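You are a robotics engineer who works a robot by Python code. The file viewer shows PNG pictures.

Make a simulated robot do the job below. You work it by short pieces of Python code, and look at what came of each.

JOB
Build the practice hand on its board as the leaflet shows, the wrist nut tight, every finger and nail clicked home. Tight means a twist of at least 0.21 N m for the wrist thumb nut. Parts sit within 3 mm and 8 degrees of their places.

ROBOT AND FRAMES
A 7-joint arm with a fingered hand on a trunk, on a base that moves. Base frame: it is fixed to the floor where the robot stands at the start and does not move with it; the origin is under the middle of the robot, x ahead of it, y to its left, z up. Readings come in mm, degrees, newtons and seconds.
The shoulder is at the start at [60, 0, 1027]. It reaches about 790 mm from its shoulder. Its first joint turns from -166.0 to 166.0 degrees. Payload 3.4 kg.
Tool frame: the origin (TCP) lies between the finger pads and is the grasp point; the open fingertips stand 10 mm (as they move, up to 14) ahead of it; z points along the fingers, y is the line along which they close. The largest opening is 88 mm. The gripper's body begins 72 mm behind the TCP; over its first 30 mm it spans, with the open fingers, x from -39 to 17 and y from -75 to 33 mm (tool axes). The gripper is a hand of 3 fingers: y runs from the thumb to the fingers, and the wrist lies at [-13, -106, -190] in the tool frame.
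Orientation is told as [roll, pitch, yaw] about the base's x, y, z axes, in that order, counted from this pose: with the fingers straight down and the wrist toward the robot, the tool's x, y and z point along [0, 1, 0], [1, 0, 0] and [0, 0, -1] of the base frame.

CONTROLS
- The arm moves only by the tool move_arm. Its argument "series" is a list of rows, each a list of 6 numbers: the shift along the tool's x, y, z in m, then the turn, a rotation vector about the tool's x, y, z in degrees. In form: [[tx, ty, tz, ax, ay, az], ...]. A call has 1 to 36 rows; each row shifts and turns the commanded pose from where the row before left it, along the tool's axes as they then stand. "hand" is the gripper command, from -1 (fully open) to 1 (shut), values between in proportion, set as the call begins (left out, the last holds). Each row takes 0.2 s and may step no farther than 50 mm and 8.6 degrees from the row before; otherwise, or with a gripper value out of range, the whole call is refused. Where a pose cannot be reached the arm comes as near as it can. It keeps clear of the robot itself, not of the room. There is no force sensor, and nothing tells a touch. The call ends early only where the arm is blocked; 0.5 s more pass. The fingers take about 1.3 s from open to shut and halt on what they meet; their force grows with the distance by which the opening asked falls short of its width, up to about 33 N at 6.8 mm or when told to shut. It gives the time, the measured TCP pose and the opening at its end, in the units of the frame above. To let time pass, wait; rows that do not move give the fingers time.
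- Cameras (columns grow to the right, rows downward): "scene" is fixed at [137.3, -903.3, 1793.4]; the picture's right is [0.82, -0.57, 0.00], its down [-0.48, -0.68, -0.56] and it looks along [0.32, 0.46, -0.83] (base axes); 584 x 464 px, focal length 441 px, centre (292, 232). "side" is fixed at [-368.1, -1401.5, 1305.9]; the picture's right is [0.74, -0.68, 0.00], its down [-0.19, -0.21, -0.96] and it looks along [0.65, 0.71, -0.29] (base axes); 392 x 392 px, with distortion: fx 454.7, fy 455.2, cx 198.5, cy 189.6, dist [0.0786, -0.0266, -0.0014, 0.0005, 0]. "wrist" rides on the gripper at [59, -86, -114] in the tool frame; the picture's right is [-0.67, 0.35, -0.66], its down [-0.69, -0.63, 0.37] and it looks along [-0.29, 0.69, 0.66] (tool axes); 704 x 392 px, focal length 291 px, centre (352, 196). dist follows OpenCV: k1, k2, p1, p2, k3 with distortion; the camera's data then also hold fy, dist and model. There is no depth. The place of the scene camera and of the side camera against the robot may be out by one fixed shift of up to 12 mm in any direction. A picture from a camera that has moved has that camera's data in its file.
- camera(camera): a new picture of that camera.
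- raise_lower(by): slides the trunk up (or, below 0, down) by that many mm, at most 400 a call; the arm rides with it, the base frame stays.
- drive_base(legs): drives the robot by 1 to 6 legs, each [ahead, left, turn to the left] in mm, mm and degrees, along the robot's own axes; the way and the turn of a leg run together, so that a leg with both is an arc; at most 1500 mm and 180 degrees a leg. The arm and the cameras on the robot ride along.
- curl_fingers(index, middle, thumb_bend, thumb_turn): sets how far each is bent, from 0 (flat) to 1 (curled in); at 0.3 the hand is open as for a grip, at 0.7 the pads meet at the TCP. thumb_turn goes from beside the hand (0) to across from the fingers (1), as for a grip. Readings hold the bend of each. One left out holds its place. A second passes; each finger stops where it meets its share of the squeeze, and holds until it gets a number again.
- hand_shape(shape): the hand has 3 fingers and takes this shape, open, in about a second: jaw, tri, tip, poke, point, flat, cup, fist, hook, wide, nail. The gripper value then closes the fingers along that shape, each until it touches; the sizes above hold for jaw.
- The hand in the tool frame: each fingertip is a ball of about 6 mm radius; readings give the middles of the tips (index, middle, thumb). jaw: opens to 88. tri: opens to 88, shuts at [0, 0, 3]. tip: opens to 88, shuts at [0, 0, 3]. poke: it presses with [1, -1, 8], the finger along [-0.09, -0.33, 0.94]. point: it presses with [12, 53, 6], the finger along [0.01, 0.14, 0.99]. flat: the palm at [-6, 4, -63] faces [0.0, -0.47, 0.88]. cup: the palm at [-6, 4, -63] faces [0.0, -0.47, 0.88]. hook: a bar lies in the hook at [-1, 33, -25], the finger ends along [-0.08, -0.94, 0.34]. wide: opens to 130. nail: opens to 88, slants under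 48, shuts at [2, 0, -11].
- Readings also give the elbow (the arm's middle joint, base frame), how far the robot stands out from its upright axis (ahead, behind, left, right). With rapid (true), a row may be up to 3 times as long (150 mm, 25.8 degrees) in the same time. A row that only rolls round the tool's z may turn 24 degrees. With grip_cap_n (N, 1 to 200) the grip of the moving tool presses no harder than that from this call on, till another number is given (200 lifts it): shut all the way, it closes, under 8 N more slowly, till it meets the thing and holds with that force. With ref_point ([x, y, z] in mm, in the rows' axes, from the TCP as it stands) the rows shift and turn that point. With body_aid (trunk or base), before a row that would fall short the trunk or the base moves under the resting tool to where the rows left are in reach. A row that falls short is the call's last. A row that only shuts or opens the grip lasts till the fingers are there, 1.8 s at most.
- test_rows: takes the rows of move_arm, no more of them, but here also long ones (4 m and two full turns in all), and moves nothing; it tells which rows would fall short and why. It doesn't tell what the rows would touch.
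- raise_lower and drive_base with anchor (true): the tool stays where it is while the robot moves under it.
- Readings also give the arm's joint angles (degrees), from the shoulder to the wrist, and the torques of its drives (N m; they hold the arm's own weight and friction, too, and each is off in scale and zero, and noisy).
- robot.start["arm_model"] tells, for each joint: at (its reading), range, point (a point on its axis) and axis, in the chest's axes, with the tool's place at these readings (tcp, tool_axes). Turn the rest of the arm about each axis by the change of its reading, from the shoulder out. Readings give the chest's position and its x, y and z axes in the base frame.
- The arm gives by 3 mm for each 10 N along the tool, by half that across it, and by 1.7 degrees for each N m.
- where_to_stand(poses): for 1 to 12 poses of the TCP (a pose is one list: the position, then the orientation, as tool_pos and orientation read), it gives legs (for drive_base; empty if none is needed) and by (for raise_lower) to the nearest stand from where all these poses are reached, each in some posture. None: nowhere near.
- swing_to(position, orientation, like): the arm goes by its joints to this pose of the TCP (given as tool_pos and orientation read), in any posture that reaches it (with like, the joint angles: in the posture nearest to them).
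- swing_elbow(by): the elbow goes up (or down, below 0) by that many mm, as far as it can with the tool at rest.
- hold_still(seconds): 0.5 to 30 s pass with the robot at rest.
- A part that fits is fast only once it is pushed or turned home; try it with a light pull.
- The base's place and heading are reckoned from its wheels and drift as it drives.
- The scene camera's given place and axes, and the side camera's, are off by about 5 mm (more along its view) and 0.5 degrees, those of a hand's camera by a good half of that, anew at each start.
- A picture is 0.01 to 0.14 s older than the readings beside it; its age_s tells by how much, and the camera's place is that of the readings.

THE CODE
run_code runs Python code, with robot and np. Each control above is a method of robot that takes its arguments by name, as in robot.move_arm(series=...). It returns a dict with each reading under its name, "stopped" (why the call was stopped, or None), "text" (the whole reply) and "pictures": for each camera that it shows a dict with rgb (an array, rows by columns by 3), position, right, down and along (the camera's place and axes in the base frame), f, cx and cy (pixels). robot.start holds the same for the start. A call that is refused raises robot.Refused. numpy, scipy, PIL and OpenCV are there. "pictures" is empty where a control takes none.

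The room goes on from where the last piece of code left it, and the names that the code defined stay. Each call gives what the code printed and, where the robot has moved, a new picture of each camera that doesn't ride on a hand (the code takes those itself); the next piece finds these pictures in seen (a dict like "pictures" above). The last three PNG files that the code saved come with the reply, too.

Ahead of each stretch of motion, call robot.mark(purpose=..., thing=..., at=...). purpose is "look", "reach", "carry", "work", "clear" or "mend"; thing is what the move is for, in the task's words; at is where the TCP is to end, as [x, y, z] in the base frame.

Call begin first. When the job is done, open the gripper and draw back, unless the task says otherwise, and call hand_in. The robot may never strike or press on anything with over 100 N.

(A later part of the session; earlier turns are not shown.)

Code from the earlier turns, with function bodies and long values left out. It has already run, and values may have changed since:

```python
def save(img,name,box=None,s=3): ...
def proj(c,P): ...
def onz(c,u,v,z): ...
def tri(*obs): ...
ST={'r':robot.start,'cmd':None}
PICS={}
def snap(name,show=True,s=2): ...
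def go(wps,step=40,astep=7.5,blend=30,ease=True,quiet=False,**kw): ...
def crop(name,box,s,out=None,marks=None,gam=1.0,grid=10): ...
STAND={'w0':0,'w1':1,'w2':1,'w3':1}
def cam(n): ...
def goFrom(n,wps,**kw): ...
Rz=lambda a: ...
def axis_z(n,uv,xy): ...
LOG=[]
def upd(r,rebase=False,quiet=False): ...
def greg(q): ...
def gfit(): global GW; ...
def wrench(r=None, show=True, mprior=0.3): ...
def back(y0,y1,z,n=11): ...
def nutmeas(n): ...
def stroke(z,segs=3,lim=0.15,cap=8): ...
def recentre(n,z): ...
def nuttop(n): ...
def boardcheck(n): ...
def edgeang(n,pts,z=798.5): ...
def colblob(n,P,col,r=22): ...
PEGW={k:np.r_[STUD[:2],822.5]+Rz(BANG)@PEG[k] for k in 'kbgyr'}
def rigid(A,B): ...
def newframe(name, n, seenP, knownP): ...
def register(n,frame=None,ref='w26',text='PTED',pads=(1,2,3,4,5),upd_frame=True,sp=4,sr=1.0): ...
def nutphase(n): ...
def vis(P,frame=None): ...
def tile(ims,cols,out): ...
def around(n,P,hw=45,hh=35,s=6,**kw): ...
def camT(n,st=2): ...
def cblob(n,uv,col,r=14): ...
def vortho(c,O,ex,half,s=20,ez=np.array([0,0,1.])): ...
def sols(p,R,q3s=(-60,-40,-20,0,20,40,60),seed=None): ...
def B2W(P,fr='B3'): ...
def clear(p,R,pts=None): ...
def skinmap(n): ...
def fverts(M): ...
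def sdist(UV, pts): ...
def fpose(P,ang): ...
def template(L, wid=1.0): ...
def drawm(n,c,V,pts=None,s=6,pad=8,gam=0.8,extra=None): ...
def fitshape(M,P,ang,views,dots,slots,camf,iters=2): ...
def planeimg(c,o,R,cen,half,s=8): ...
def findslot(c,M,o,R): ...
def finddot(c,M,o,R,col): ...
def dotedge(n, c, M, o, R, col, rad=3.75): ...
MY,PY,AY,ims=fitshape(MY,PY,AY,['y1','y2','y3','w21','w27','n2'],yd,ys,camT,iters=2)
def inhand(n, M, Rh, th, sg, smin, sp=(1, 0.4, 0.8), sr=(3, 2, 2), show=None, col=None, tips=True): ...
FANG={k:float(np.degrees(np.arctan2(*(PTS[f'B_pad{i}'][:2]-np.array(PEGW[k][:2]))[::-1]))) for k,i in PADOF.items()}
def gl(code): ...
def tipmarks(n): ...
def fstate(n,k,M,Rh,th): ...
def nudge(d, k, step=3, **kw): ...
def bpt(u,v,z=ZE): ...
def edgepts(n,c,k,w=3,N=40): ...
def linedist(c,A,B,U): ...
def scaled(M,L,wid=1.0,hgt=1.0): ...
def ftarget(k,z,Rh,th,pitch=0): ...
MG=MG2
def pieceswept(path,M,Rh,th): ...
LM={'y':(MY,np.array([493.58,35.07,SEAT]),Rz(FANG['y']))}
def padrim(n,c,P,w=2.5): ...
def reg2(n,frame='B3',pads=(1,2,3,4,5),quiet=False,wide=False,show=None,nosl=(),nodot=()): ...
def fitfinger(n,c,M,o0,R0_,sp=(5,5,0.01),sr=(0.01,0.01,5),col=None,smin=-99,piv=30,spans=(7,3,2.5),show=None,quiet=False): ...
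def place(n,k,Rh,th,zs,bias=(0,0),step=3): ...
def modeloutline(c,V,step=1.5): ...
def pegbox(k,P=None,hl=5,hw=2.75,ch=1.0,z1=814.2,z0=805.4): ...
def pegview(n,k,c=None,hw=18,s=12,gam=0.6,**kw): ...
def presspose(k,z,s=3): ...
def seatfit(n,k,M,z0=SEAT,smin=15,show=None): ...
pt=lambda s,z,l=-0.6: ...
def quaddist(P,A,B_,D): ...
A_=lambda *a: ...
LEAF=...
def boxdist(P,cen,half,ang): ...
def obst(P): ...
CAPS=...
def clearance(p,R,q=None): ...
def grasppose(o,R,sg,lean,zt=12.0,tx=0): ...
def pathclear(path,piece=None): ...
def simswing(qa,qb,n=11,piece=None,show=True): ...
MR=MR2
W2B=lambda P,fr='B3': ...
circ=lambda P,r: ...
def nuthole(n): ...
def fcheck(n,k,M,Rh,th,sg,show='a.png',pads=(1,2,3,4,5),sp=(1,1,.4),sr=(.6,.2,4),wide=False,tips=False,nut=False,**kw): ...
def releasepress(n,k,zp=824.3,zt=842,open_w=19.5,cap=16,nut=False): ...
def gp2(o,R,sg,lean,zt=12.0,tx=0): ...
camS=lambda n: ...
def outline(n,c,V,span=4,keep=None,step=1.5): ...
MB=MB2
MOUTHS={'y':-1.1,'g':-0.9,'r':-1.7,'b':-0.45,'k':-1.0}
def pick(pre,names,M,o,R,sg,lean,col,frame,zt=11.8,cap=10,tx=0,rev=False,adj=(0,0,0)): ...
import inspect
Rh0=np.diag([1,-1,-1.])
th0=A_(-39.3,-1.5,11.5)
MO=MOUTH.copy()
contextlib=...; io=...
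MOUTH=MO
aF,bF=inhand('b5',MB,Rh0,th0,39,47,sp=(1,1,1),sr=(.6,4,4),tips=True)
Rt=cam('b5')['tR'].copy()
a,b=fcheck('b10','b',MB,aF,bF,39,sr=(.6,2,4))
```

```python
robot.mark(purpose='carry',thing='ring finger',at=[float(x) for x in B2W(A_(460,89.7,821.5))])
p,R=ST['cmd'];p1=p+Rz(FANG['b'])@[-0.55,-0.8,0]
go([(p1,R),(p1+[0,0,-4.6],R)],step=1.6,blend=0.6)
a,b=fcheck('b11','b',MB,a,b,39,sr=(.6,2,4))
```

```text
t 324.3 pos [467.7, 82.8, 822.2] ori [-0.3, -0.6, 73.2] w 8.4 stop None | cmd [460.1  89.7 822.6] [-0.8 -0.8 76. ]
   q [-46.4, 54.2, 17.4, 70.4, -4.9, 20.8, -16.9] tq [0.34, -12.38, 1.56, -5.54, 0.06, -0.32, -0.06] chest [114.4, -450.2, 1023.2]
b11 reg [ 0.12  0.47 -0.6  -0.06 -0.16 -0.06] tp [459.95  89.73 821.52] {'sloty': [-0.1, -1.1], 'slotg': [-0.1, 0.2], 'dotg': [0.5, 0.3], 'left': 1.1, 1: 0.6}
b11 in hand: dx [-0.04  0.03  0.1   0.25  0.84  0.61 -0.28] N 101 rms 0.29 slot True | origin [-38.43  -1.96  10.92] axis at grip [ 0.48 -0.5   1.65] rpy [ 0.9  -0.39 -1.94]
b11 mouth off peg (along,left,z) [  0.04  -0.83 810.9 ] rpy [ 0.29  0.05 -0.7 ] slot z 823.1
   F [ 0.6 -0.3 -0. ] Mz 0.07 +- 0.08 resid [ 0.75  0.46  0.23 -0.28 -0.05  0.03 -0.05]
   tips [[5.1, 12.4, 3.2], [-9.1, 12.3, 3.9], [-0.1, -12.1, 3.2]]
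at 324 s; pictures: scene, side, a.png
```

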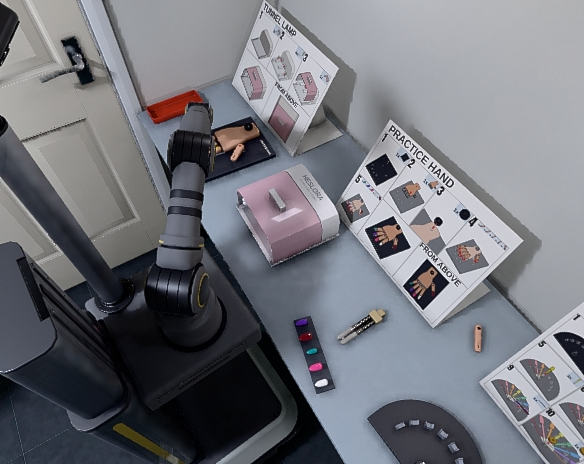

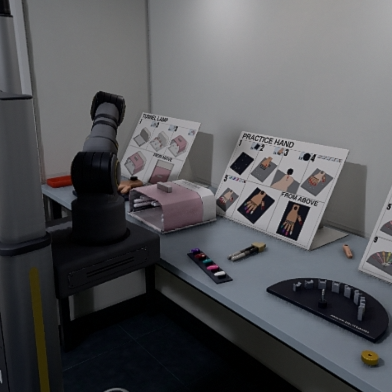

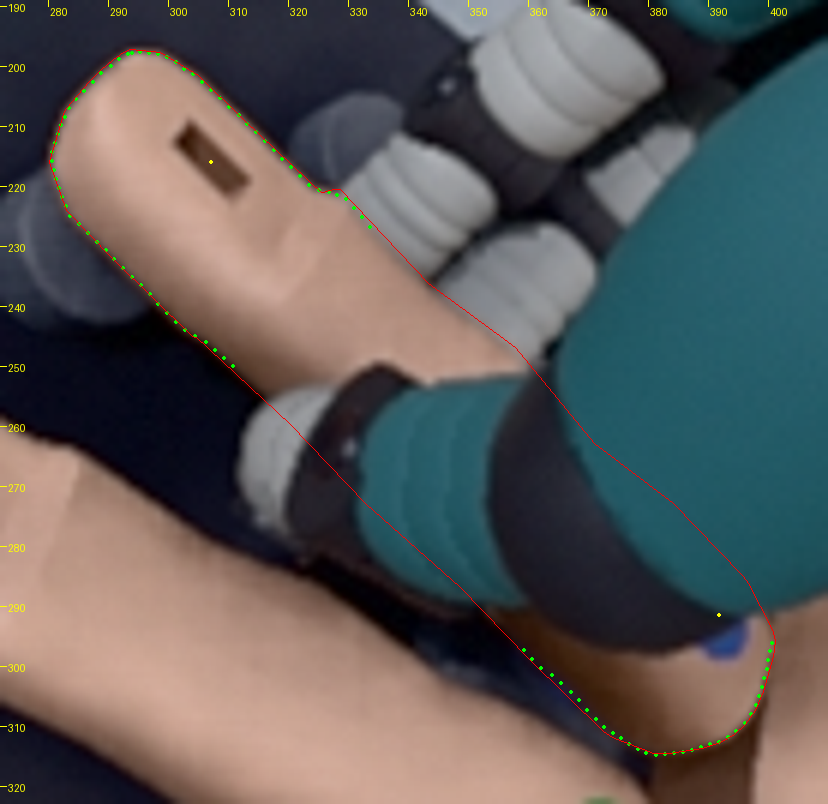

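```python
nudge([0,0,-1.4],'b',step=1.5)
snap('b12',False);reg2('b12')
a,b=inhand('b12',MB,a,b,39,47,sp=(1,1,.4),sr=(.6,2,4),tips=False);d,e=fstate('b12','b',MB,a,b)
assert d[2]<810.8
releasepress('b12','b',zp=824.3,open_w=19)
wrench()
snap('b13',False);reg2('b13');print(cam('b13')['tp'])
ob,Rb=seatfit('b13','b',MB,show='a.png')
save(PICS['b12p']['rgb'],'b.png',None,2)
```

```text
t 325.1 pos [468.0, 83.3, 821.7] ori [-0.3, -0.6, 73.2] w 8.4 stop None | cmd [460.1  89.7 821.2] [-0.8 -0.8 76. ]
   q [-46.4, 54.4, 17.5, 70.2, -4.9, 20.8, -17.0] tq [0.16, -12.46, 0.79, -5.68, -0.06, -0.42, -0.06] chest [114.3, -450.2, 1023.2]
b12 reg [ 0.58 -0.82 -0.65 -0.07 -0.15  0.04] tp [460.35  89.93 821.05] {'sloty': [-0.1, -0.9], 'slotg': [-0.1, 0.2], 'dotg': [0.5, 0.3], 'left': 1.2, 1: 0.6}
b12 in hand: dx [ 0.13  0.01  0.05  0.21 -0.36 -0.44 -0.39] N 101 rms 0.29 slot True | origin [-38.23  -2.3   11.11] axis at grip [ 0.61 -0.51  1.6 ] rpy [ 1.11 -0.75 -2.39]
b12 mouth off peg (along,left,z) [ -0.1   -0.78 810.23] rpy [ 0.46 -0.3  -1.17] slot z 822.8
t 327.2 pos [468.8, 82.7, 840.3] ori [-0.3, -0.6, 73.2] w 19.6 stop None | cmd [462.3  89.4 839. ] [-0.5 -0.6 76.1]
   q [-46.0, 52.4, 17.8, 70.1, -4.7, 22.9, -17.0] tq [-0.14, -13.06, 1.46, -5.16, 0.06, -0.31, 0.0] chest [114.4, -450.3, 1023.2]
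t 328.6 pos [502.0, 69.5, 836.1] ori [-0.2, 0.0, 72.1] w 0.3 stop None | cmd [493.2  79.  837. ] [ 0.   0.  74.9]
   q [-42.4, 55.0, 19.0, 66.1, -4.3, 25.5, -19.9] tq [-0.47, -13.36, 1.37, -5.06, 0.07, -0.39, 0.02] chest [114.4, -450.3, 1023.2]
b12p reg [-0.52  0.4  -0.16 -0.13 -0.18 -0.12] tp [494.49  78.87 835.89] {'sloty': [-0.1, -1.0], 'doty': [0.5, 0.9], 'slotg': [-1.0, -0.4], 'dotg': [0.3, 0.2], 'front': 5.2, 'left': 0.5, 1: 0.9}
t 330.2 pos [500.3, 71.5, 831.0] ori [0.1, -0.3, 72.0] w 0.3 stop None | cmd [493.2  79.  824.3] [ 0.   0.  74.9]
   q [-42.5, 56.0, 19.2, 66.0, -4.3, 24.4, -20.0] tq [-0.76, -7.27, 1.0, -0.63, 0.03, 0.79, -0.03] chest [113.1, -450.7, 1023.0]
   F [-1.6 -0.4 -9.9] Mz -0.02 +- 0.07 resid [-0.35  5.88 -0.45  4.63 -0.11  1.14 -0.02]
b13 reg [ 0.14  0.28 -0.92 -0.15 -0.25 -0.19] tp [493.36  80.49 829.86] {'sloty': [-0.2, -0.7], 'doty': [0.5, 0.7], 'slotg': [-1.4, -0.1], 'dotg': [0.3, 0.0], 'front': 3.4, 'left': 0.8, 1: 1.8}
[493.4  80.5 829.9]
b13 fit dx [-0.18 -0.64  0.02 -0.03 -2.56  0.08 -0.67] N 156 rms 0.37 slot [-0.01 -0.09] dot [] | o [496.66  78.55 805.43] rpy [ -0.03  -2.56 164.97]
at 330 s; pictures: scene, side, a.png, b.png
```

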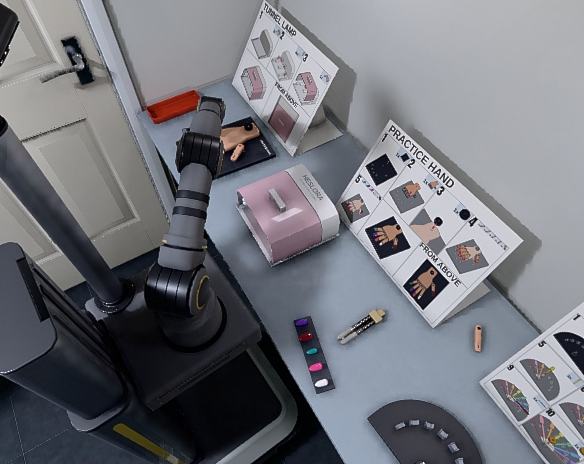

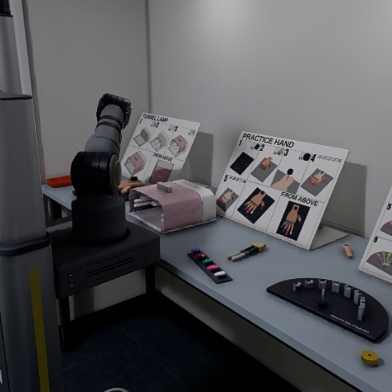

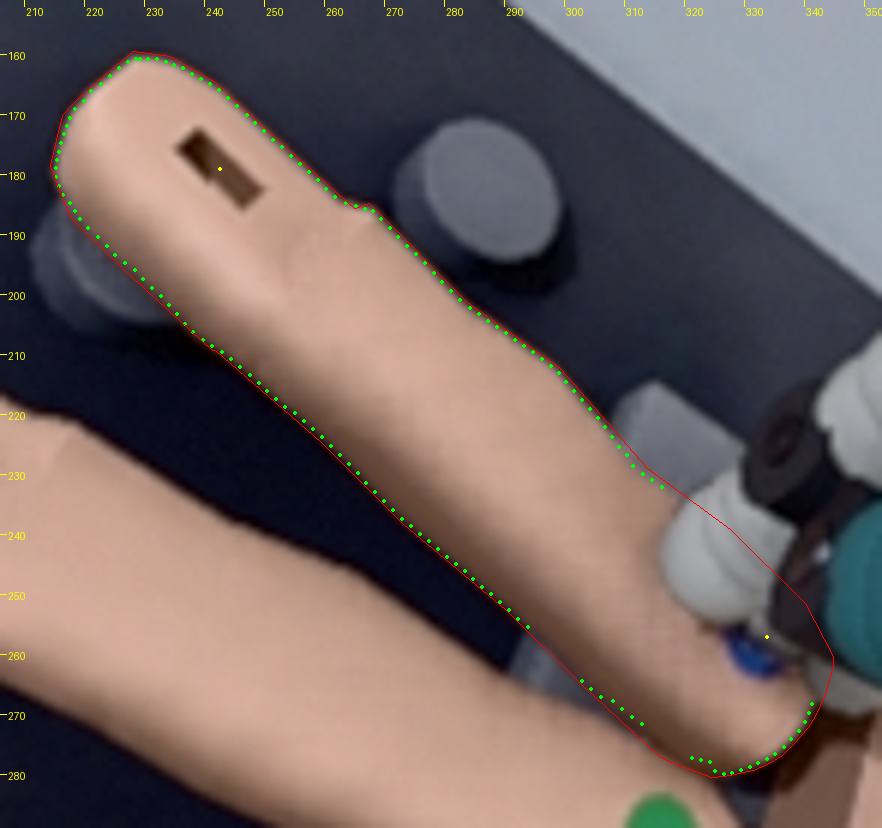

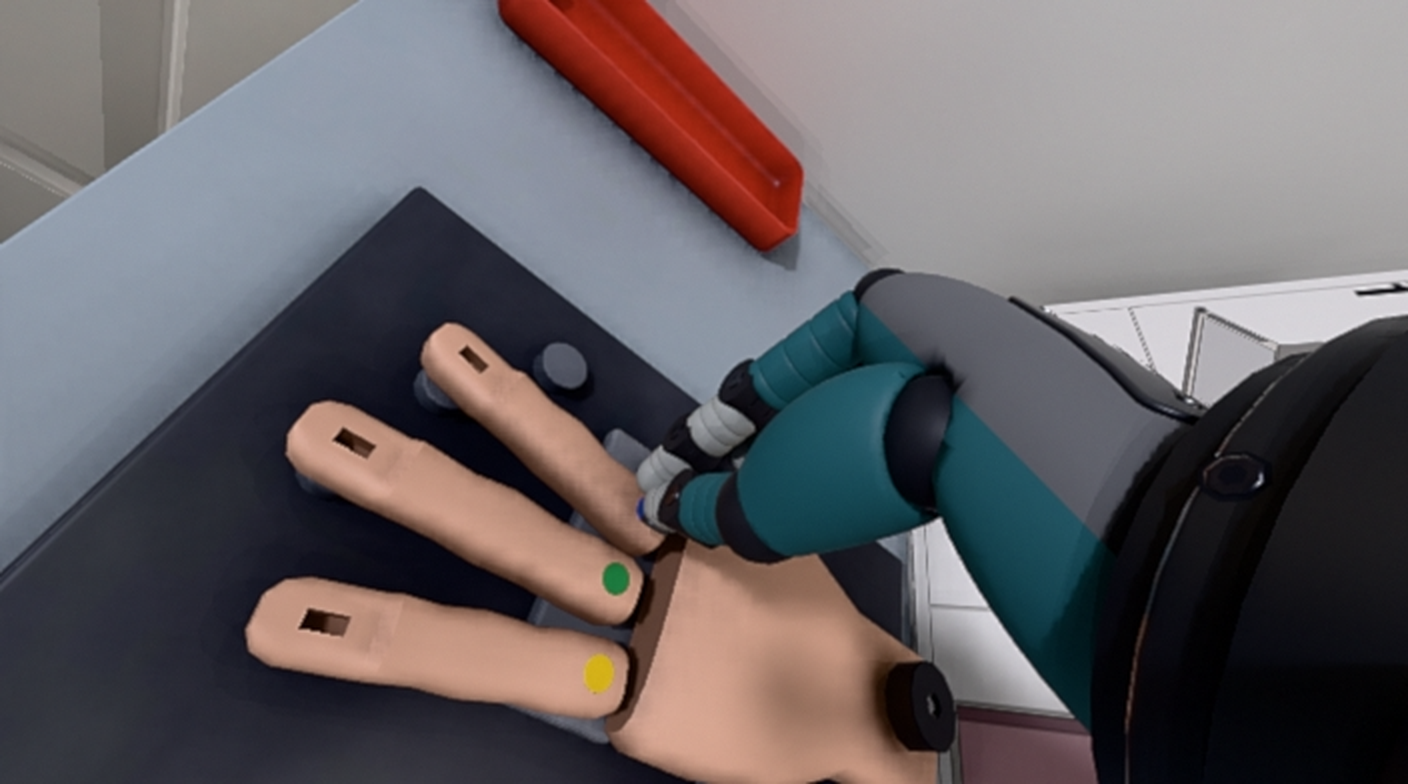

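```python
for n in ['g12p','g13','g14','r10p','r11','b12p','b13']:
    print(n,cam(n)['tp'],PICS[n]['tips'].tolist())
def seatfree(n,k,M,z0=807,smin=15,show=None):
    Rw=Rz(FANG[k]);mo=A_(MOUTHS[k],0,0);return fitfinger(n,cam(n),M,np.r_[PEGW[k][:2],z0]-Rw@mo+Rw@[0,-0.3,0],Rw,sp=(0.6,0.3,3),sr=(0.3,3,0.5),smin=smin,piv=0,col=None,show=show)[:2]
for n,k,M in [('g12p','g',MG),('g13','g',MG),('g14','g',MG),('b12p','g',MG),('b13','g',MG),('b13','y',MY),('b12p','b',MB),('b13','b',MB)]:
    o,R=seatfree(n,k,M);print('    slot',o+R@[M['L'],0,M['zs']])
tile([crop('g14',(200,150,380,330),4),crop('b13',(200,150,380,330),4)],2,'a.png')
```

```text
g12p [487.8  57.  836.7] [[4.7, 0.6, 2.9], [-10.7, -0.6, 2.8], [-1.1, -3.2, 1.9]]
g13 [487.5  58.4 829.9] [[6.3, 1.2, 3.0], [-8.7, 0.9, 1.7], [-1.4, 2.1, 1.4]]
g14 [487.   59.2 829.6] [[4.8, -0.1, 2.0], [-8.7, 0.9, 1.7], [-1.8, 1.8, 1.5]]
r10p [554.5   5.2 833.9] [[4.8, 3.0, 3.5], [-9.1, 3.9, 3.0], [-0.2, -4.9, 2.7]]
r11 [553.3   4.8 831.4] [[6.6, 2.2, 3.1], [-9.1, 3.9, 3.0], [-2.2, -0.6, 2.2]]
b12p [494.5  78.9 835.9] [[6.9, 0.9, 3.2], [-8.9, 1.2, 2.9], [-1.0, -1.0, 0.6]]
b13 [493.4  80.5 829.9] [[4.8, -1.3, 1.9], [-10.3, 1.7, 2.2], [-1.8, 0.9, 1.8]]
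g12p fit dx [-0.13 -1.01 -1.86 -0.04 -0.84  0.77 -0.29] N 166 rms 0.40 slot [-0.16 -0.24] dot [] | o [491.65  58.17 805.14] rpy [ -0.04  -0.84 175.81]
    slot [424.   63.1 818.3]
g13 fit dx [-0.18 -1.11 -2.17 -0.04 -1.06  1.07 -0.26] N 170 rms 0.50 slot [-0.12 -0.13] dot [] | o [491.67  58.27 804.83] rpy [ -0.05  -1.06 176.11]
    slot [424.1  62.9 818.3]
g14 fit dx [-0.18 -1.1  -2.23 -0.05 -0.78  0.8  -0.21] N 167 rms 0.42 slot [-0.11 -0.23] dot [] | o [491.71  58.25 804.77] rpy [ -0.06  -0.78 175.84]
    slot [424.1  63.2 817.9]
b12p fit dx [-0.06 -0.37 -2.17 -0.05 -2.5   0.84 -0.53] N 244 rms 0.32 slot [-0.03 -0.11] dot [] | o [491.27  57.56 804.84] rpy [ -0.06  -2.5  175.88]
    slot [424.1  62.4 820. ]
b13 fit dx [-0.03 -0.15 -1.86 -0.07 -2.95  0.82 -0.66] N 255 rms 0.31 slot [ 0.07 -0.11] dot [] | o [491.15  57.35 805.15] rpy [ -0.09  -2.95 175.86]
    slot [424.1  62.2 820.8]
b13 fit dx [-0.37  0.   -2.82  0.01  0.6   0.23 -0.64] N 272 rms 0.52 slot [-0.17 -0.19] dot [] | o [494.06  35.42 804.18] rpy [   0.02    0.6  -174.77]
    slot [436.2  30.1 815.8]
b12p fit dx [-0.   -0.58 -1.92 -0.04 -2.65  0.29 -0.63] N 155 rms 0.43 slot [-0.   -0.12] dot [] | o [496.55  78.83 805.09] rpy [ -0.04  -2.65 165.19]
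    slot [437.1  94.5 820.2]
b13 fit dx [-0.19 -0.42 -1.65 -0.03 -2.59  0.13 -0.66] N 157 rms 0.40 slot [ 0.01 -0.07] dot [] | o [496.69  78.62 805.36] rpy [ -0.03  -2.59 165.02]
    slot [437.3  94.5 820.4]
at 330 s; pictures: a.png
```

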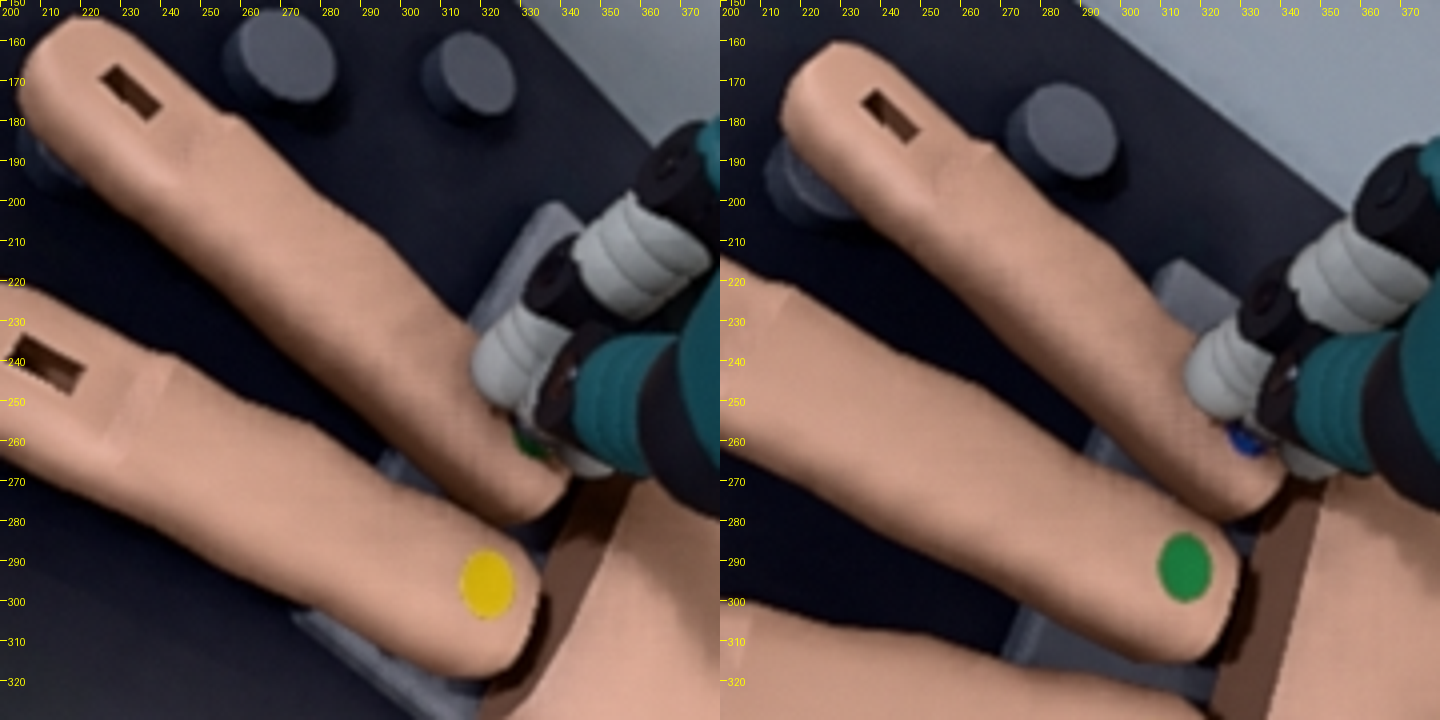

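```python
print([ (n,PICS[n]['tp']) for n in ['g13','g14','b13']])
nudge([0,0,-2.8],'b',step=2)
wrench()
snap('b14',False);reg2('b14',wide=False);print(cam('b14')['tp'],PICS['b14']['tips'].tolist())
o,R=seatfree('b14','b',MB,show='a.png');print(o+R@[MB['L'],0,MB['zs']])
```

```text
[('g13', array([490.6,  50.9, 830. ])), ('g14', array([491. ,  52.1, 830. ])), ('b13', array([500.3,  71.5, 831. ]))]
t 331.4 pos [499.6, 71.8, 829.7] ori [0.1, -0.4, 72.1] w 0.3 stop None | cmd [493.2  79.  821.5] [ 0.   0.  74.9]
   q [-42.4, 55.9, 19.2, 66.2, -4.2, 24.2, -20.0] tq [-0.69, -6.05, 0.32, 0.17, -0.1, 1.1, -0.05] chest [113.0, -450.8, 1023.0]
   F [ -1.6  -1.1 -11.9] Mz -0.04 +- 0.07 resid [-0.28  7.12 -1.12  5.42 -0.23  1.46 -0.04]
b14 reg [ 0.4  -0.75 -0.86 -0.16 -0.23 -0.01] tp [492.7   80.27 829.51] {'sloty': [-0.1, -0.8], 'doty': [0.4, 0.7], 'slotg': [-1.0, -0.1], 'dotg': [0.3, 0.1], 'front': 4.1, 'left': 0.5, 1: 1.6}
[492.7  80.3 829.5] [[5.9, -1.7, 2.1], [-8.5, 0.4, 1.8], [-1.7, 1.7, -0.3]]
b14 fit dx [-0.09 -0.42 -1.68 -0.04 -2.38  0.07 -0.62] N 157 rms 0.37 slot [ 0.01 -0.07] dot [] | o [496.63  78.64 805.33] rpy [ -0.04  -2.38 164.96]
[437.2  94.6 820.1]
at 331 s; pictures: scene, side, a.png
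```

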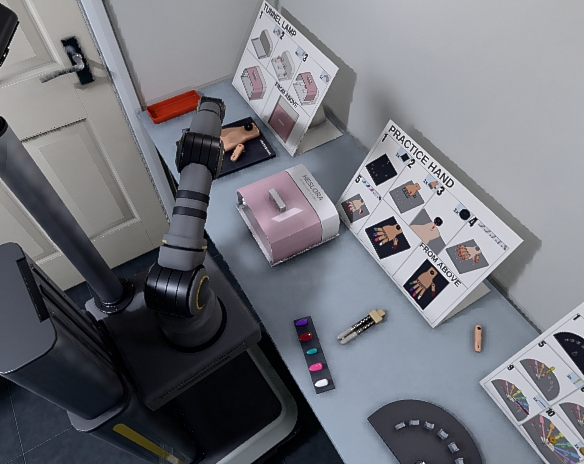

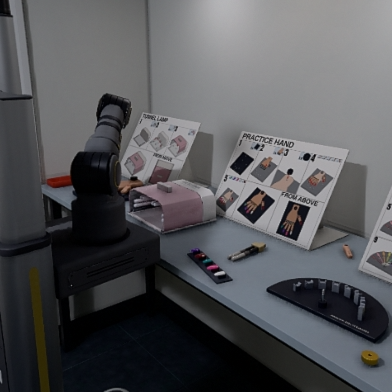

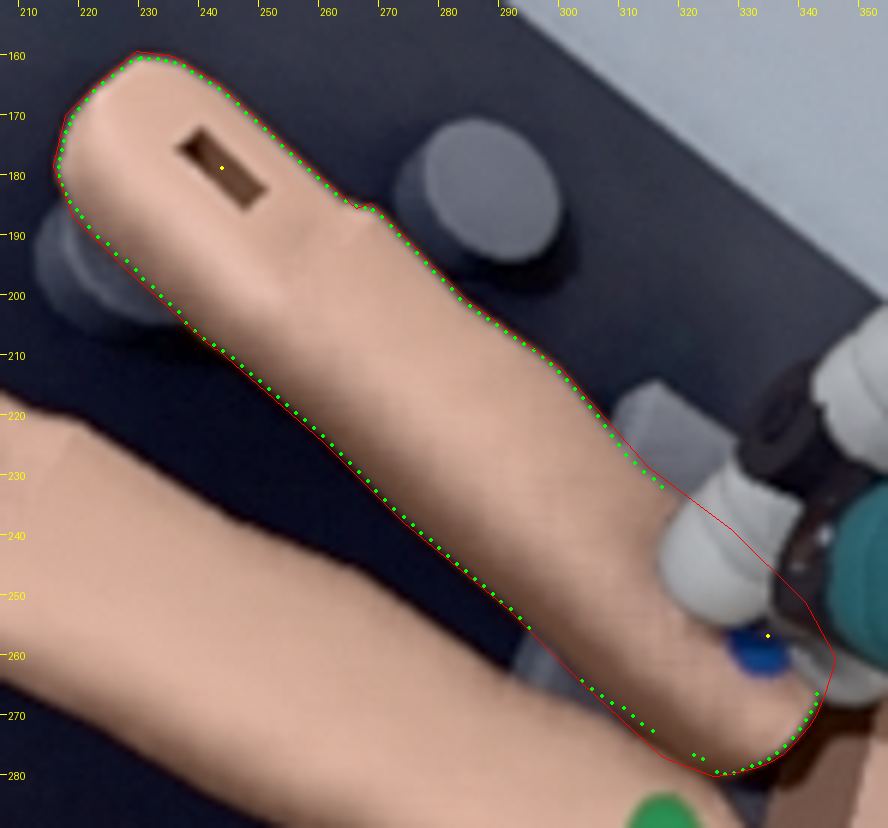

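```python
def quiet(f,*a,**k):
    with contextlib.redirect_stdout(io.StringIO()): return f(*a,**k)
for n in ['g14','g15','g16','r11','b4','b5','b7','b10','b12','b12p','b13','b14']:
    s=n
    for k,M in (('y',MY),('g',MG)):
        try:
            o,R=quiet(seatfree,n,k,M);sl=o+R@[M['L'],0,M['zs']];u=findslot(cam(n),M,o,R)
            s+=' | %s o %s slot %s on818 %s'%(k,o,sl,onz(cam(n),u,818)[:2] if u is not None else None)
        except Exception as e: s+=' | '+str(e)[:30]
    print(s,cam(n)['position'])
print([ (round(l['time']),l['tool_pos']) for l in LOG[-3:]] if 'time' in LOG[-1] else LOG[-1].keys())
```

```text
g14 | onz() missing 1 required posit | onz() missing 1 required posit [423.6 -23.  945.3]
g15 | onz() missing 1 required posit | onz() missing 1 required posit [362.2 -17.  947.3]
g16 | onz() missing 1 required posit | onz() missing 1 required posit [360.4 -17.5 930.8]
r11 | onz() missing 1 required posit | onz() missing 1 required posit [561.8 -98.3 947.4]
b4 | onz() missing 1 required posit | onz() missing 1 required posit [386.   17.7 948.4]
b5 | onz() missing 1 required posit | onz() missing 1 required posit [381.1  16.7 943.7]
b7 | onz() missing 1 required posit | onz() missing 1 required posit [380.5  16.4 934.8]
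b10 | onz() missing 1 required posit | onz() missing 1 required posit [382.5  17.4 940.6]
b12 | onz() missing 1 required posit | onz() missing 1 required posit [383.5  18.3 935.7]
b12p | onz() missing 1 required posit | onz() missing 1 required posit [416.7  10.3 951.7]
b13 | onz() missing 1 required posit | onz() missing 1 required posit [415.4  11.4 945.3]
b14 | onz() missing 1 required posit | onz() missing 1 required posit [414.7  10.9 944.7]
dict_keys(['stopped', 'text', 'time_s', 'tool_pos', 'orientation', 'width', 'shape', 'bend', 'fingertips', 'joint angles', 'joint torques', 'elbow', "joints allow a turn about the tool's z of", 'trunk travel left (down, up)', 'robot x, y, heading', 'stands out', 'chest position', 'chest axes'])
at 331 s; pictures: none, as the robot has not moved
```

```python
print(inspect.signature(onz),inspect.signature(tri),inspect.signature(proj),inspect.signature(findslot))
for n in ['g14','g15','g16','r11','b4','b5','b7','b10','b12','b12p','b13','b14']:
    s=n
    for k,M in (('y',MY),('g',MG)):
        try:
            o,R=quiet(seatfree,n,k,M);sl=o+R@[M['L'],0,M['zs']];u=findslot(cam(n),M,o,R)
            s+=' | %s o %s slot %s on818 %s'%(k,o,sl,onz(cam(n),*u,818)[:2] if u is not None else None)
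        except Exception as e: s+=' | '+str(e)[:30]
    print(s,cam(n)['position'])
```

```text
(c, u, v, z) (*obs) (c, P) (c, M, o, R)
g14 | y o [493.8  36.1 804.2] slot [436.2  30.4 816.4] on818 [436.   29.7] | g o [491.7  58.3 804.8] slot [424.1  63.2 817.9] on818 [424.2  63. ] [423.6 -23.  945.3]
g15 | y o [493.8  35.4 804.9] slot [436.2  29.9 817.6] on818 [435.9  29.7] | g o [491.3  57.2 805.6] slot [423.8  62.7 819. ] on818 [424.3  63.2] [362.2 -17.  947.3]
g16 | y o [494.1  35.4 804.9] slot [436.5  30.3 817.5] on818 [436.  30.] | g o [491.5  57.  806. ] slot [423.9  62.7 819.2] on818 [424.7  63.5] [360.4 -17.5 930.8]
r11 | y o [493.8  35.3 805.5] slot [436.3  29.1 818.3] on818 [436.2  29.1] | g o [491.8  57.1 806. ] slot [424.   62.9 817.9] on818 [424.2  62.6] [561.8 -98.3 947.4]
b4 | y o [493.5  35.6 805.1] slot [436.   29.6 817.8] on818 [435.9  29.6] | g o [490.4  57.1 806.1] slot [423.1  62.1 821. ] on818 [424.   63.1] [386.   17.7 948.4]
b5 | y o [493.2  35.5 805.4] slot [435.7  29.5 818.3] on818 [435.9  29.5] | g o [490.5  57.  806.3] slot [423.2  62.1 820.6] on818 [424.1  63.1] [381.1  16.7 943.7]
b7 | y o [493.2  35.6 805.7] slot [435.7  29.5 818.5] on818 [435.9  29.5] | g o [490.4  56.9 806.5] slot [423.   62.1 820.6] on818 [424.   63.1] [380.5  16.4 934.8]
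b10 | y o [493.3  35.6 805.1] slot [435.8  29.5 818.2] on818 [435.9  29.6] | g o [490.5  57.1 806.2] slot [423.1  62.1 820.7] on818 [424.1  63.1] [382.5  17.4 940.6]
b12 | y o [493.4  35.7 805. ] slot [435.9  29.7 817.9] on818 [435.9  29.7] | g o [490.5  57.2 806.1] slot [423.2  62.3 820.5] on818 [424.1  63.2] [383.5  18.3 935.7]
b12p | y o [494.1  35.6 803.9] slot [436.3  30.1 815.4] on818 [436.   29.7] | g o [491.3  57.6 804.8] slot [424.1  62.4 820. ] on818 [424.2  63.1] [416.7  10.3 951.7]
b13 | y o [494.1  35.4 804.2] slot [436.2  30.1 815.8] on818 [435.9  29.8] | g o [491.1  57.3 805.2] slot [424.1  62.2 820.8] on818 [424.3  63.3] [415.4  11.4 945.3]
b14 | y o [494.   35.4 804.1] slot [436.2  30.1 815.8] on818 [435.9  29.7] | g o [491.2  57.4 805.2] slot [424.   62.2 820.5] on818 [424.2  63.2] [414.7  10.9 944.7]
at 331 s; pictures: none, as the robot has not moved
```

```python
u=findslot(cam('b14'),MB,*quiet(seatfree,'b14','b',MB));print(onz(cam('b14'),*u,818))
nudge([0,0,-4],'b',step=2.5)
wrench()
snap('b15',False);reg2('b15',wide=False);print(cam('b15')['tp'],PICS['b15']['tips'].tolist())
o,R=seatfree('b15','b',MB,show='a.png');u=findslot(cam('b15'),MB,o,R);print(onz(cam('b15'),*u,818))
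```

```text
[437.6  96.  818. ]
t 332.6 pos [500.7, 74.1, 830.4] ori [0.1, -0.9, 72.0] w 0.3 stop None | cmd [493.2  79.  817.5] [ 0.   0.  74.9]
   q [-42.4, 56.2, 19.4, 66.0, -4.2, 23.9, -20.1] tq [-0.62, -1.6, -1.18, 2.74, -0.45, 2.18, -0.16] chest [112.8, -450.9, 1023.0]
   F [ -2.2  -3.2 -18.4] Mz -0.01 +- 0.08 resid [-0.21 11.68 -2.61  7.96 -0.58  2.56 -0.15]
b15 reg [-0.07 -0.75 -0.78 -0.18 -0.24  0.01] tp [493.28  81.3  829.45] {'sloty': [-0.1, -0.8], 'doty': [0.6, 0.7], 'slotg': [-1.2, -0.2], 'dotg': [0.4, 0.1], 'front': 4.1, 'left': 0.5, 1: 1.6}
[493.3  81.3 829.5] [[4.6, -0.7, 1.6], [-8.5, 0.4, 1.8], [-0.7, 2.6, 0.0]]
b15 fit dx [-0.15 -0.58 -1.9  -0.05 -2.34  0.1  -0.63] N 158 rms 0.38 slot [ 0.04 -0.12] dot [] | o [496.74  78.79 805.11] rpy [ -0.06  -2.34 164.99]
[437.7  95.9 818. ]
at 333 s; pictures: scene, side, a.png
```

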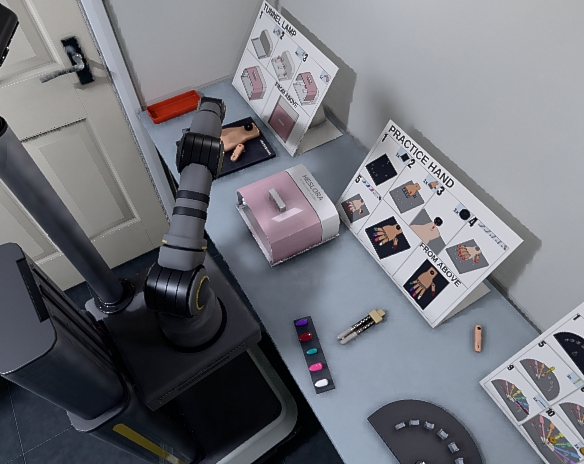

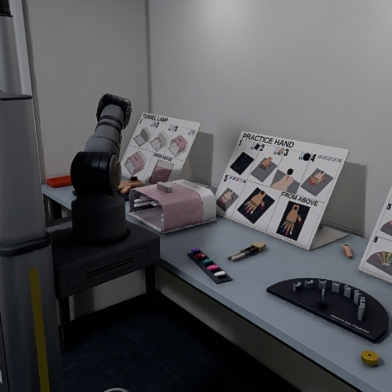

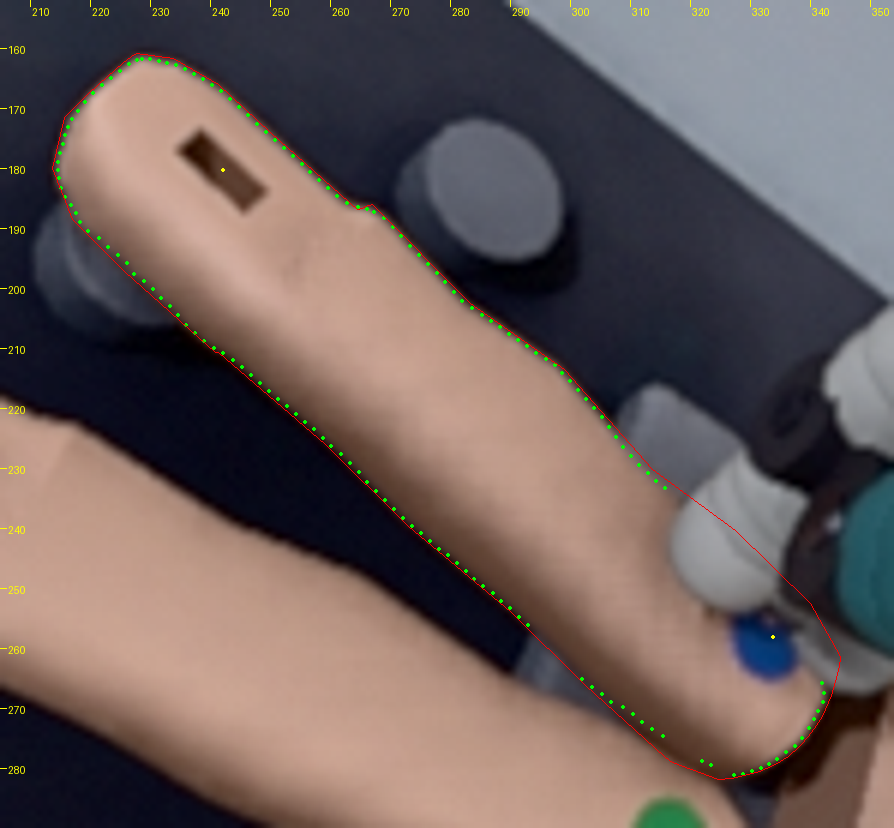

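```python
for n,k,M in [('r10p','r',MR),('r11','r',MR),('y9','y',MY),('y10','y',MY),('y11','y',MY),('y12','y',MY),('g12p','g',MG),('g13','g',MG),('g14','g',MG),('b12p','b',MB),('b13','b',MB),('b15','b',MB),('b4','r',MR),('b12p','r',MR)]:
    try:
        o,R=quiet(seatfree,n,k,M,805.5,30 if k=='y' else 15);u=findslot(cam(n),M,o,R)
        print(n,k,o,onz(cam(n),*u,818) if u is not None else None)
    except Exception as e: print(n,e)
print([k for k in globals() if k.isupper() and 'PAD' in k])
```

```text
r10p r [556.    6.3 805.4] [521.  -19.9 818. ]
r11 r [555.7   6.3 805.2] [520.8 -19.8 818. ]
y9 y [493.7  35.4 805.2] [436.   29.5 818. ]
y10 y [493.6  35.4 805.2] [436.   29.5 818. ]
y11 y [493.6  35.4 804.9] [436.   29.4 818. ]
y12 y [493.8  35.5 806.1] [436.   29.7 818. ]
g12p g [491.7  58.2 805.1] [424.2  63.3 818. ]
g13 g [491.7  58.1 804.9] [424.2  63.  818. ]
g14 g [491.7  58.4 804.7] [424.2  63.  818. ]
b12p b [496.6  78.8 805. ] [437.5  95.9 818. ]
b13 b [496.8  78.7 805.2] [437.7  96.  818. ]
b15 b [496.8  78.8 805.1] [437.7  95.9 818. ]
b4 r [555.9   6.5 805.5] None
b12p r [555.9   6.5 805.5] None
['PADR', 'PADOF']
at 333 s; pictures: none, as the robot has not moved
```

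```python
Rb=Rz(163.75);ob=A_(496.8,78.6,805.4);print(ob+Rb@[MB['L'],0,MB['zs']])
LM['b']=(MB,ob,Rb)
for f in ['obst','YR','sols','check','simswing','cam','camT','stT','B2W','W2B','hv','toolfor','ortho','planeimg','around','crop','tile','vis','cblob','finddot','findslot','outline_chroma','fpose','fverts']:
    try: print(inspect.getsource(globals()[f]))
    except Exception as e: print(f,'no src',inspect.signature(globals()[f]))
print(LEAF,CAPS)
seenb=[];
for l in LOG:
    x=tuple(np.round(l['robot x, y, heading']))
    if not seenb or np.abs(np.array(x)-seenb[-1]).max()>5: seenb.append(x)
print(seenb,ST['r']['stands out'],[ (j['range']) for j in robot.start['arm_model']['joints']] if 'joints' in robot.start['arm_model'] else robot.start['arm_model'])
```

```text
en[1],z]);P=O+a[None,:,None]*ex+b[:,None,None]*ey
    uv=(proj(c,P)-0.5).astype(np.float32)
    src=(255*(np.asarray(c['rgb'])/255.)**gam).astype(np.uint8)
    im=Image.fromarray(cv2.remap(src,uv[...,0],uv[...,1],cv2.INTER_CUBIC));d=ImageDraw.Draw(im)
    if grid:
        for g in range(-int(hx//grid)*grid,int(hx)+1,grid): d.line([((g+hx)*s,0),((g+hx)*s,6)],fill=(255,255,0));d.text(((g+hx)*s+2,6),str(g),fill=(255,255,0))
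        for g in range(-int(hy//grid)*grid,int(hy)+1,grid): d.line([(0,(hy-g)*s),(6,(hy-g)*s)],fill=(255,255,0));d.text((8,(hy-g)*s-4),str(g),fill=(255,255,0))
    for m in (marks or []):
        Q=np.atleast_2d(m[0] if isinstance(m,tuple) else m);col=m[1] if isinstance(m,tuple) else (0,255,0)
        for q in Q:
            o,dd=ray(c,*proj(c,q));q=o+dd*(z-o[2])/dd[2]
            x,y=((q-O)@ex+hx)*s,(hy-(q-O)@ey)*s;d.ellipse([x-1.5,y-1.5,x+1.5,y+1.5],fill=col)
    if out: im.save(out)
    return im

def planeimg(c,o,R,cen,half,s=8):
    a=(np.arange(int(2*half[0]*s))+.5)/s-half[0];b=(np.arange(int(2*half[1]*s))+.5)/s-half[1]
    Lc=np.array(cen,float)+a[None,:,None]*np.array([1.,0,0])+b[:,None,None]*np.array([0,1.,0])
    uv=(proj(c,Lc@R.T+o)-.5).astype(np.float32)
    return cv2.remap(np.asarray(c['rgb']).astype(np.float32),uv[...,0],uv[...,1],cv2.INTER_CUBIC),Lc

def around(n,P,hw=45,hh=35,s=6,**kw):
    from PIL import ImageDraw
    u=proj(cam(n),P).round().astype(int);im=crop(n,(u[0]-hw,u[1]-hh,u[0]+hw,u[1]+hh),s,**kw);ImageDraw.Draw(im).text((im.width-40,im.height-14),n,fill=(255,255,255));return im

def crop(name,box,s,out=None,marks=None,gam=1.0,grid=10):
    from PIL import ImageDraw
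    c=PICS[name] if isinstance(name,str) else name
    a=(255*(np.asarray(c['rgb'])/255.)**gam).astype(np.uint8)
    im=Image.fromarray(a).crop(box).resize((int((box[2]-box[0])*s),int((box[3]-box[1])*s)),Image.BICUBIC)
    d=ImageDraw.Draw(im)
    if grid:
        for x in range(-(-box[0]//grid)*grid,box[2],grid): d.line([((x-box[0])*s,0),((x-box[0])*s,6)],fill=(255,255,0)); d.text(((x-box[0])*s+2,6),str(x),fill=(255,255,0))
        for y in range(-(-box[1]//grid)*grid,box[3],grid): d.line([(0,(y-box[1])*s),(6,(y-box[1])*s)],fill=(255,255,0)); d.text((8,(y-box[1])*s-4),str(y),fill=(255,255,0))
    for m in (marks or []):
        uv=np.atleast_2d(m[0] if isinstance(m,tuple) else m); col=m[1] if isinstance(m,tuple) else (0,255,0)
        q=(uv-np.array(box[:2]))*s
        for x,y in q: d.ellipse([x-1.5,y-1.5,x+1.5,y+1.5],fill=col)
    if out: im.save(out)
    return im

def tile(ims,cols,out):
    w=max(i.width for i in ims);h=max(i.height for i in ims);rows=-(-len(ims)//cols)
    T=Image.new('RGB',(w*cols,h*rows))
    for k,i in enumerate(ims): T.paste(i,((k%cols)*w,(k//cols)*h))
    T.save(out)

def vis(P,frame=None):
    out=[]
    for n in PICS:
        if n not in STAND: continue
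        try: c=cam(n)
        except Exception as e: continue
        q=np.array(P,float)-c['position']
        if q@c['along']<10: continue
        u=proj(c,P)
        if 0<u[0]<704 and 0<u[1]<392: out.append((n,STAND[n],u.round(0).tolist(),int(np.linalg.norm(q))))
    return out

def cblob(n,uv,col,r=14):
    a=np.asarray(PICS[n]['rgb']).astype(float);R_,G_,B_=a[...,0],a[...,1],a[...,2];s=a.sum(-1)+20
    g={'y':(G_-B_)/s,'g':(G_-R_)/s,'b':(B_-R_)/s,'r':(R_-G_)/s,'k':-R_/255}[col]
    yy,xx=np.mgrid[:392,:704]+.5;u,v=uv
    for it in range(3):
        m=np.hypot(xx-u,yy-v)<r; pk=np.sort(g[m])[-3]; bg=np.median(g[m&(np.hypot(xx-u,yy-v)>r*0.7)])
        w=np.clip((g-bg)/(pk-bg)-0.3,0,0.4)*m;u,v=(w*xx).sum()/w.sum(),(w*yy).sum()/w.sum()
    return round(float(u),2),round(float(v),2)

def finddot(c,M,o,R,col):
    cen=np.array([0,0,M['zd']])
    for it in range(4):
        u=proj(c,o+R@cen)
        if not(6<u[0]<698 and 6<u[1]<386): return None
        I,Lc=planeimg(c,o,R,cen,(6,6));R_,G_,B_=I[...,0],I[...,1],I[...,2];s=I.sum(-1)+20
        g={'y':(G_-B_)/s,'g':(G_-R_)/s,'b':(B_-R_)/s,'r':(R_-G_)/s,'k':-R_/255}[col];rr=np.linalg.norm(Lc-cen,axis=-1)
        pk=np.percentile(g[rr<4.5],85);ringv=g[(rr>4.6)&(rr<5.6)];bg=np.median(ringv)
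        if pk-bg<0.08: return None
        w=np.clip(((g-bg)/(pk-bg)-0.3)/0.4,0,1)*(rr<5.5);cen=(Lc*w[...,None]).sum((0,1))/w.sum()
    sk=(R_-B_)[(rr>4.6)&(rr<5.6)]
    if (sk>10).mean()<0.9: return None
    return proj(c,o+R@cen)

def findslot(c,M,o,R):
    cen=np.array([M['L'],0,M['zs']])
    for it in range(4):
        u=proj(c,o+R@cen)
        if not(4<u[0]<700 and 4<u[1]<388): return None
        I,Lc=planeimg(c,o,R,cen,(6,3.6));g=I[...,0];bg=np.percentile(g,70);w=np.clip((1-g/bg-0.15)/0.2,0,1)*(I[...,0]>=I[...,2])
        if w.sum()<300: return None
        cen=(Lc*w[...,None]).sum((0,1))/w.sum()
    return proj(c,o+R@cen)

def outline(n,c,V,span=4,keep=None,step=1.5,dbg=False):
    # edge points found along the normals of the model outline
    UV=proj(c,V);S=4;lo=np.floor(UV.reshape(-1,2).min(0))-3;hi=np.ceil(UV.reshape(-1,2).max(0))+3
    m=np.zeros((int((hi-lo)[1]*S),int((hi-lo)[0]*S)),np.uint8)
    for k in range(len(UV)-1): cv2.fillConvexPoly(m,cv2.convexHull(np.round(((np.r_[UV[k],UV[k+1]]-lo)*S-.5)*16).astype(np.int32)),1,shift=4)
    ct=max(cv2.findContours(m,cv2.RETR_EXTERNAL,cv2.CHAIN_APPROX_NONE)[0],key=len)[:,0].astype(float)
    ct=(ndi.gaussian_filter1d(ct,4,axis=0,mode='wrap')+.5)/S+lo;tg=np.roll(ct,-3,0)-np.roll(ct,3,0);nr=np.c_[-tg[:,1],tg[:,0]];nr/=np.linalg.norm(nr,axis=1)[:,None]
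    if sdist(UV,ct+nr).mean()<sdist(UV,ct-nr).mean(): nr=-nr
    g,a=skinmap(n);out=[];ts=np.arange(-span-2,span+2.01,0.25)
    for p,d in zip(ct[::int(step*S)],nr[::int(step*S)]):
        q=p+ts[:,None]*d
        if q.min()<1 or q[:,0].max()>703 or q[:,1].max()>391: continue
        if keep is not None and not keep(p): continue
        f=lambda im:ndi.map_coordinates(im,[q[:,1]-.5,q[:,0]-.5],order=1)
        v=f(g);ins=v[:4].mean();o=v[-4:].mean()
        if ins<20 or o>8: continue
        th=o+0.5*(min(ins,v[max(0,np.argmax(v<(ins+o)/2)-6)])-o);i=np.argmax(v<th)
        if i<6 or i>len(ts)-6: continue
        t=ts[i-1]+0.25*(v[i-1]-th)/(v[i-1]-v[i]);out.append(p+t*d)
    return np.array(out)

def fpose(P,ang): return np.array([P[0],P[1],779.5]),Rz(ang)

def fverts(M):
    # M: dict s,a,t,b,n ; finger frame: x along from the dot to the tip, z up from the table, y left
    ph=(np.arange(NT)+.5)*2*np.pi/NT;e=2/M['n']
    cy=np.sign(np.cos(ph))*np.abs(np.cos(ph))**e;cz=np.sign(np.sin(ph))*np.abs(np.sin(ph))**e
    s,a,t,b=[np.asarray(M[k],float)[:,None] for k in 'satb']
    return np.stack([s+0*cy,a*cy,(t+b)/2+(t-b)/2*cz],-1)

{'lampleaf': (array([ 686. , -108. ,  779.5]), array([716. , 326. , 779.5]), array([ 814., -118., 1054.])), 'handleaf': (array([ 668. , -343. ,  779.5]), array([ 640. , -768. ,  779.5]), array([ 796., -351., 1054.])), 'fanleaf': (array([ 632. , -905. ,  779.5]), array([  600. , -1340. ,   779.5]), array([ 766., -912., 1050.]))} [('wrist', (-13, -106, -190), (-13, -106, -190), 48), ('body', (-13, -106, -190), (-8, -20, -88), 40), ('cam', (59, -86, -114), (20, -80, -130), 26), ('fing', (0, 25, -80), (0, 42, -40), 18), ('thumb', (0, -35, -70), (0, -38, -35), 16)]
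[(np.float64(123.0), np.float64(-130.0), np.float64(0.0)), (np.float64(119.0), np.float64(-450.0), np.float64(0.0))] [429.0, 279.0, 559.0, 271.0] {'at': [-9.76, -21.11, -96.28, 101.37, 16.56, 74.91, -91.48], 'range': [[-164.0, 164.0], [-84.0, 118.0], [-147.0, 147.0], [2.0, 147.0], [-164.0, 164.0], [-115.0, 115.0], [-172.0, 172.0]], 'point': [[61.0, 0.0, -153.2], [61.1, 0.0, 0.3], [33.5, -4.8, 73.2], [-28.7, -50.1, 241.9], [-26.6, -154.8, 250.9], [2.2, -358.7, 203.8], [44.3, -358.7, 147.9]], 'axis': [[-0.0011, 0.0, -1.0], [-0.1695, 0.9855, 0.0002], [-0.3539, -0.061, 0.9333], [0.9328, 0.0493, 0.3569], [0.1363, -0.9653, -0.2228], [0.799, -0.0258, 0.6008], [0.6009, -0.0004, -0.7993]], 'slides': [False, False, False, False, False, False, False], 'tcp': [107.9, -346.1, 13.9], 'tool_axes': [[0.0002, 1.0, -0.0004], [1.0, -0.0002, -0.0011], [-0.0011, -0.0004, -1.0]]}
at 333 s; pictures: none, as the robot has not moved
```

```python
V=vis([705,-835,790]);print(V)
ims=[]
for n,_,u,d in sorted(V,key=lambda v:v[3])[:6]:
    ims.append(around(n,A_(705,-835,790),hw=50,hh=40,s=5))
tile(ims,3,'a.png')
```

```text
[('w1', 1, [420.0, 194.0], 749), ('w2', 1, [386.0, 126.0], 575), ('w0', 0, [473.0, 222.0], 950), ('w16', 2, [469.0, 90.0], 996), ('w17', 2, [489.0, 173.0], 914), ('w18', 2, [566.0, 357.0], 587), ('w19', 2, [603.0, 356.0], 573), ('w20', 2, [603.0, 356.0], 573), ('w25', 2, [589.0, 250.0], 1011), ('w28', 2, [582.0, 250.0], 1010), ('w35', 2, [571.0, 233.0], 1012), ('w37', 2, [572.0, 231.0], 1013), ('w39', 2, [574.0, 230.0], 1011), ('n4', 2, [626.0, 346.0], 1005), ('g1', 2, [490.0, 78.0], 848), ('g2', 2, [499.0, 68.0], 842), ('g3', 'B3', [508.0, 82.0], 851), ('r0', 2, [534.0, 193.0], 839), ('r1', 2, [528.0, 98.0], 701), ('r2', 2, [560.0, 93.0], 698), ('r3', 'B3', [574.0, 106.0], 718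)]
at 333 s; pictures: a.png
```

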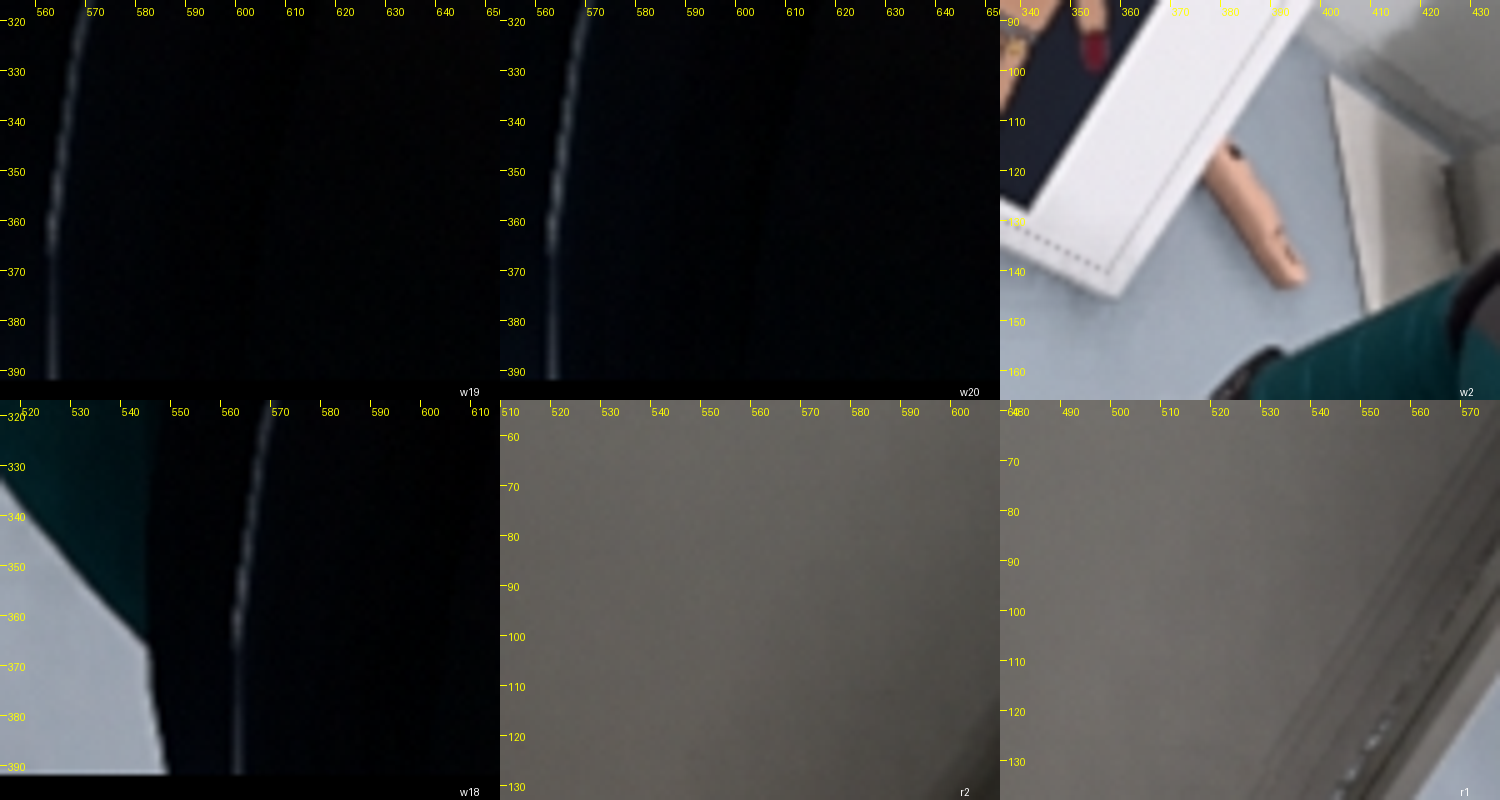

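```python
sc=seen['scene'];sd=seen['side']
crop(sc,(400,230,584,420),6,'a.png',gam=0.9)
crop(sd,(270,160,392,300),8,'b.png',gam=0.8)
crop('w2',(300,0,520,200),5,'c.png')
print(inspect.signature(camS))
```

```text
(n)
at 333 s; pictures: a.png, b.png, c.png
```

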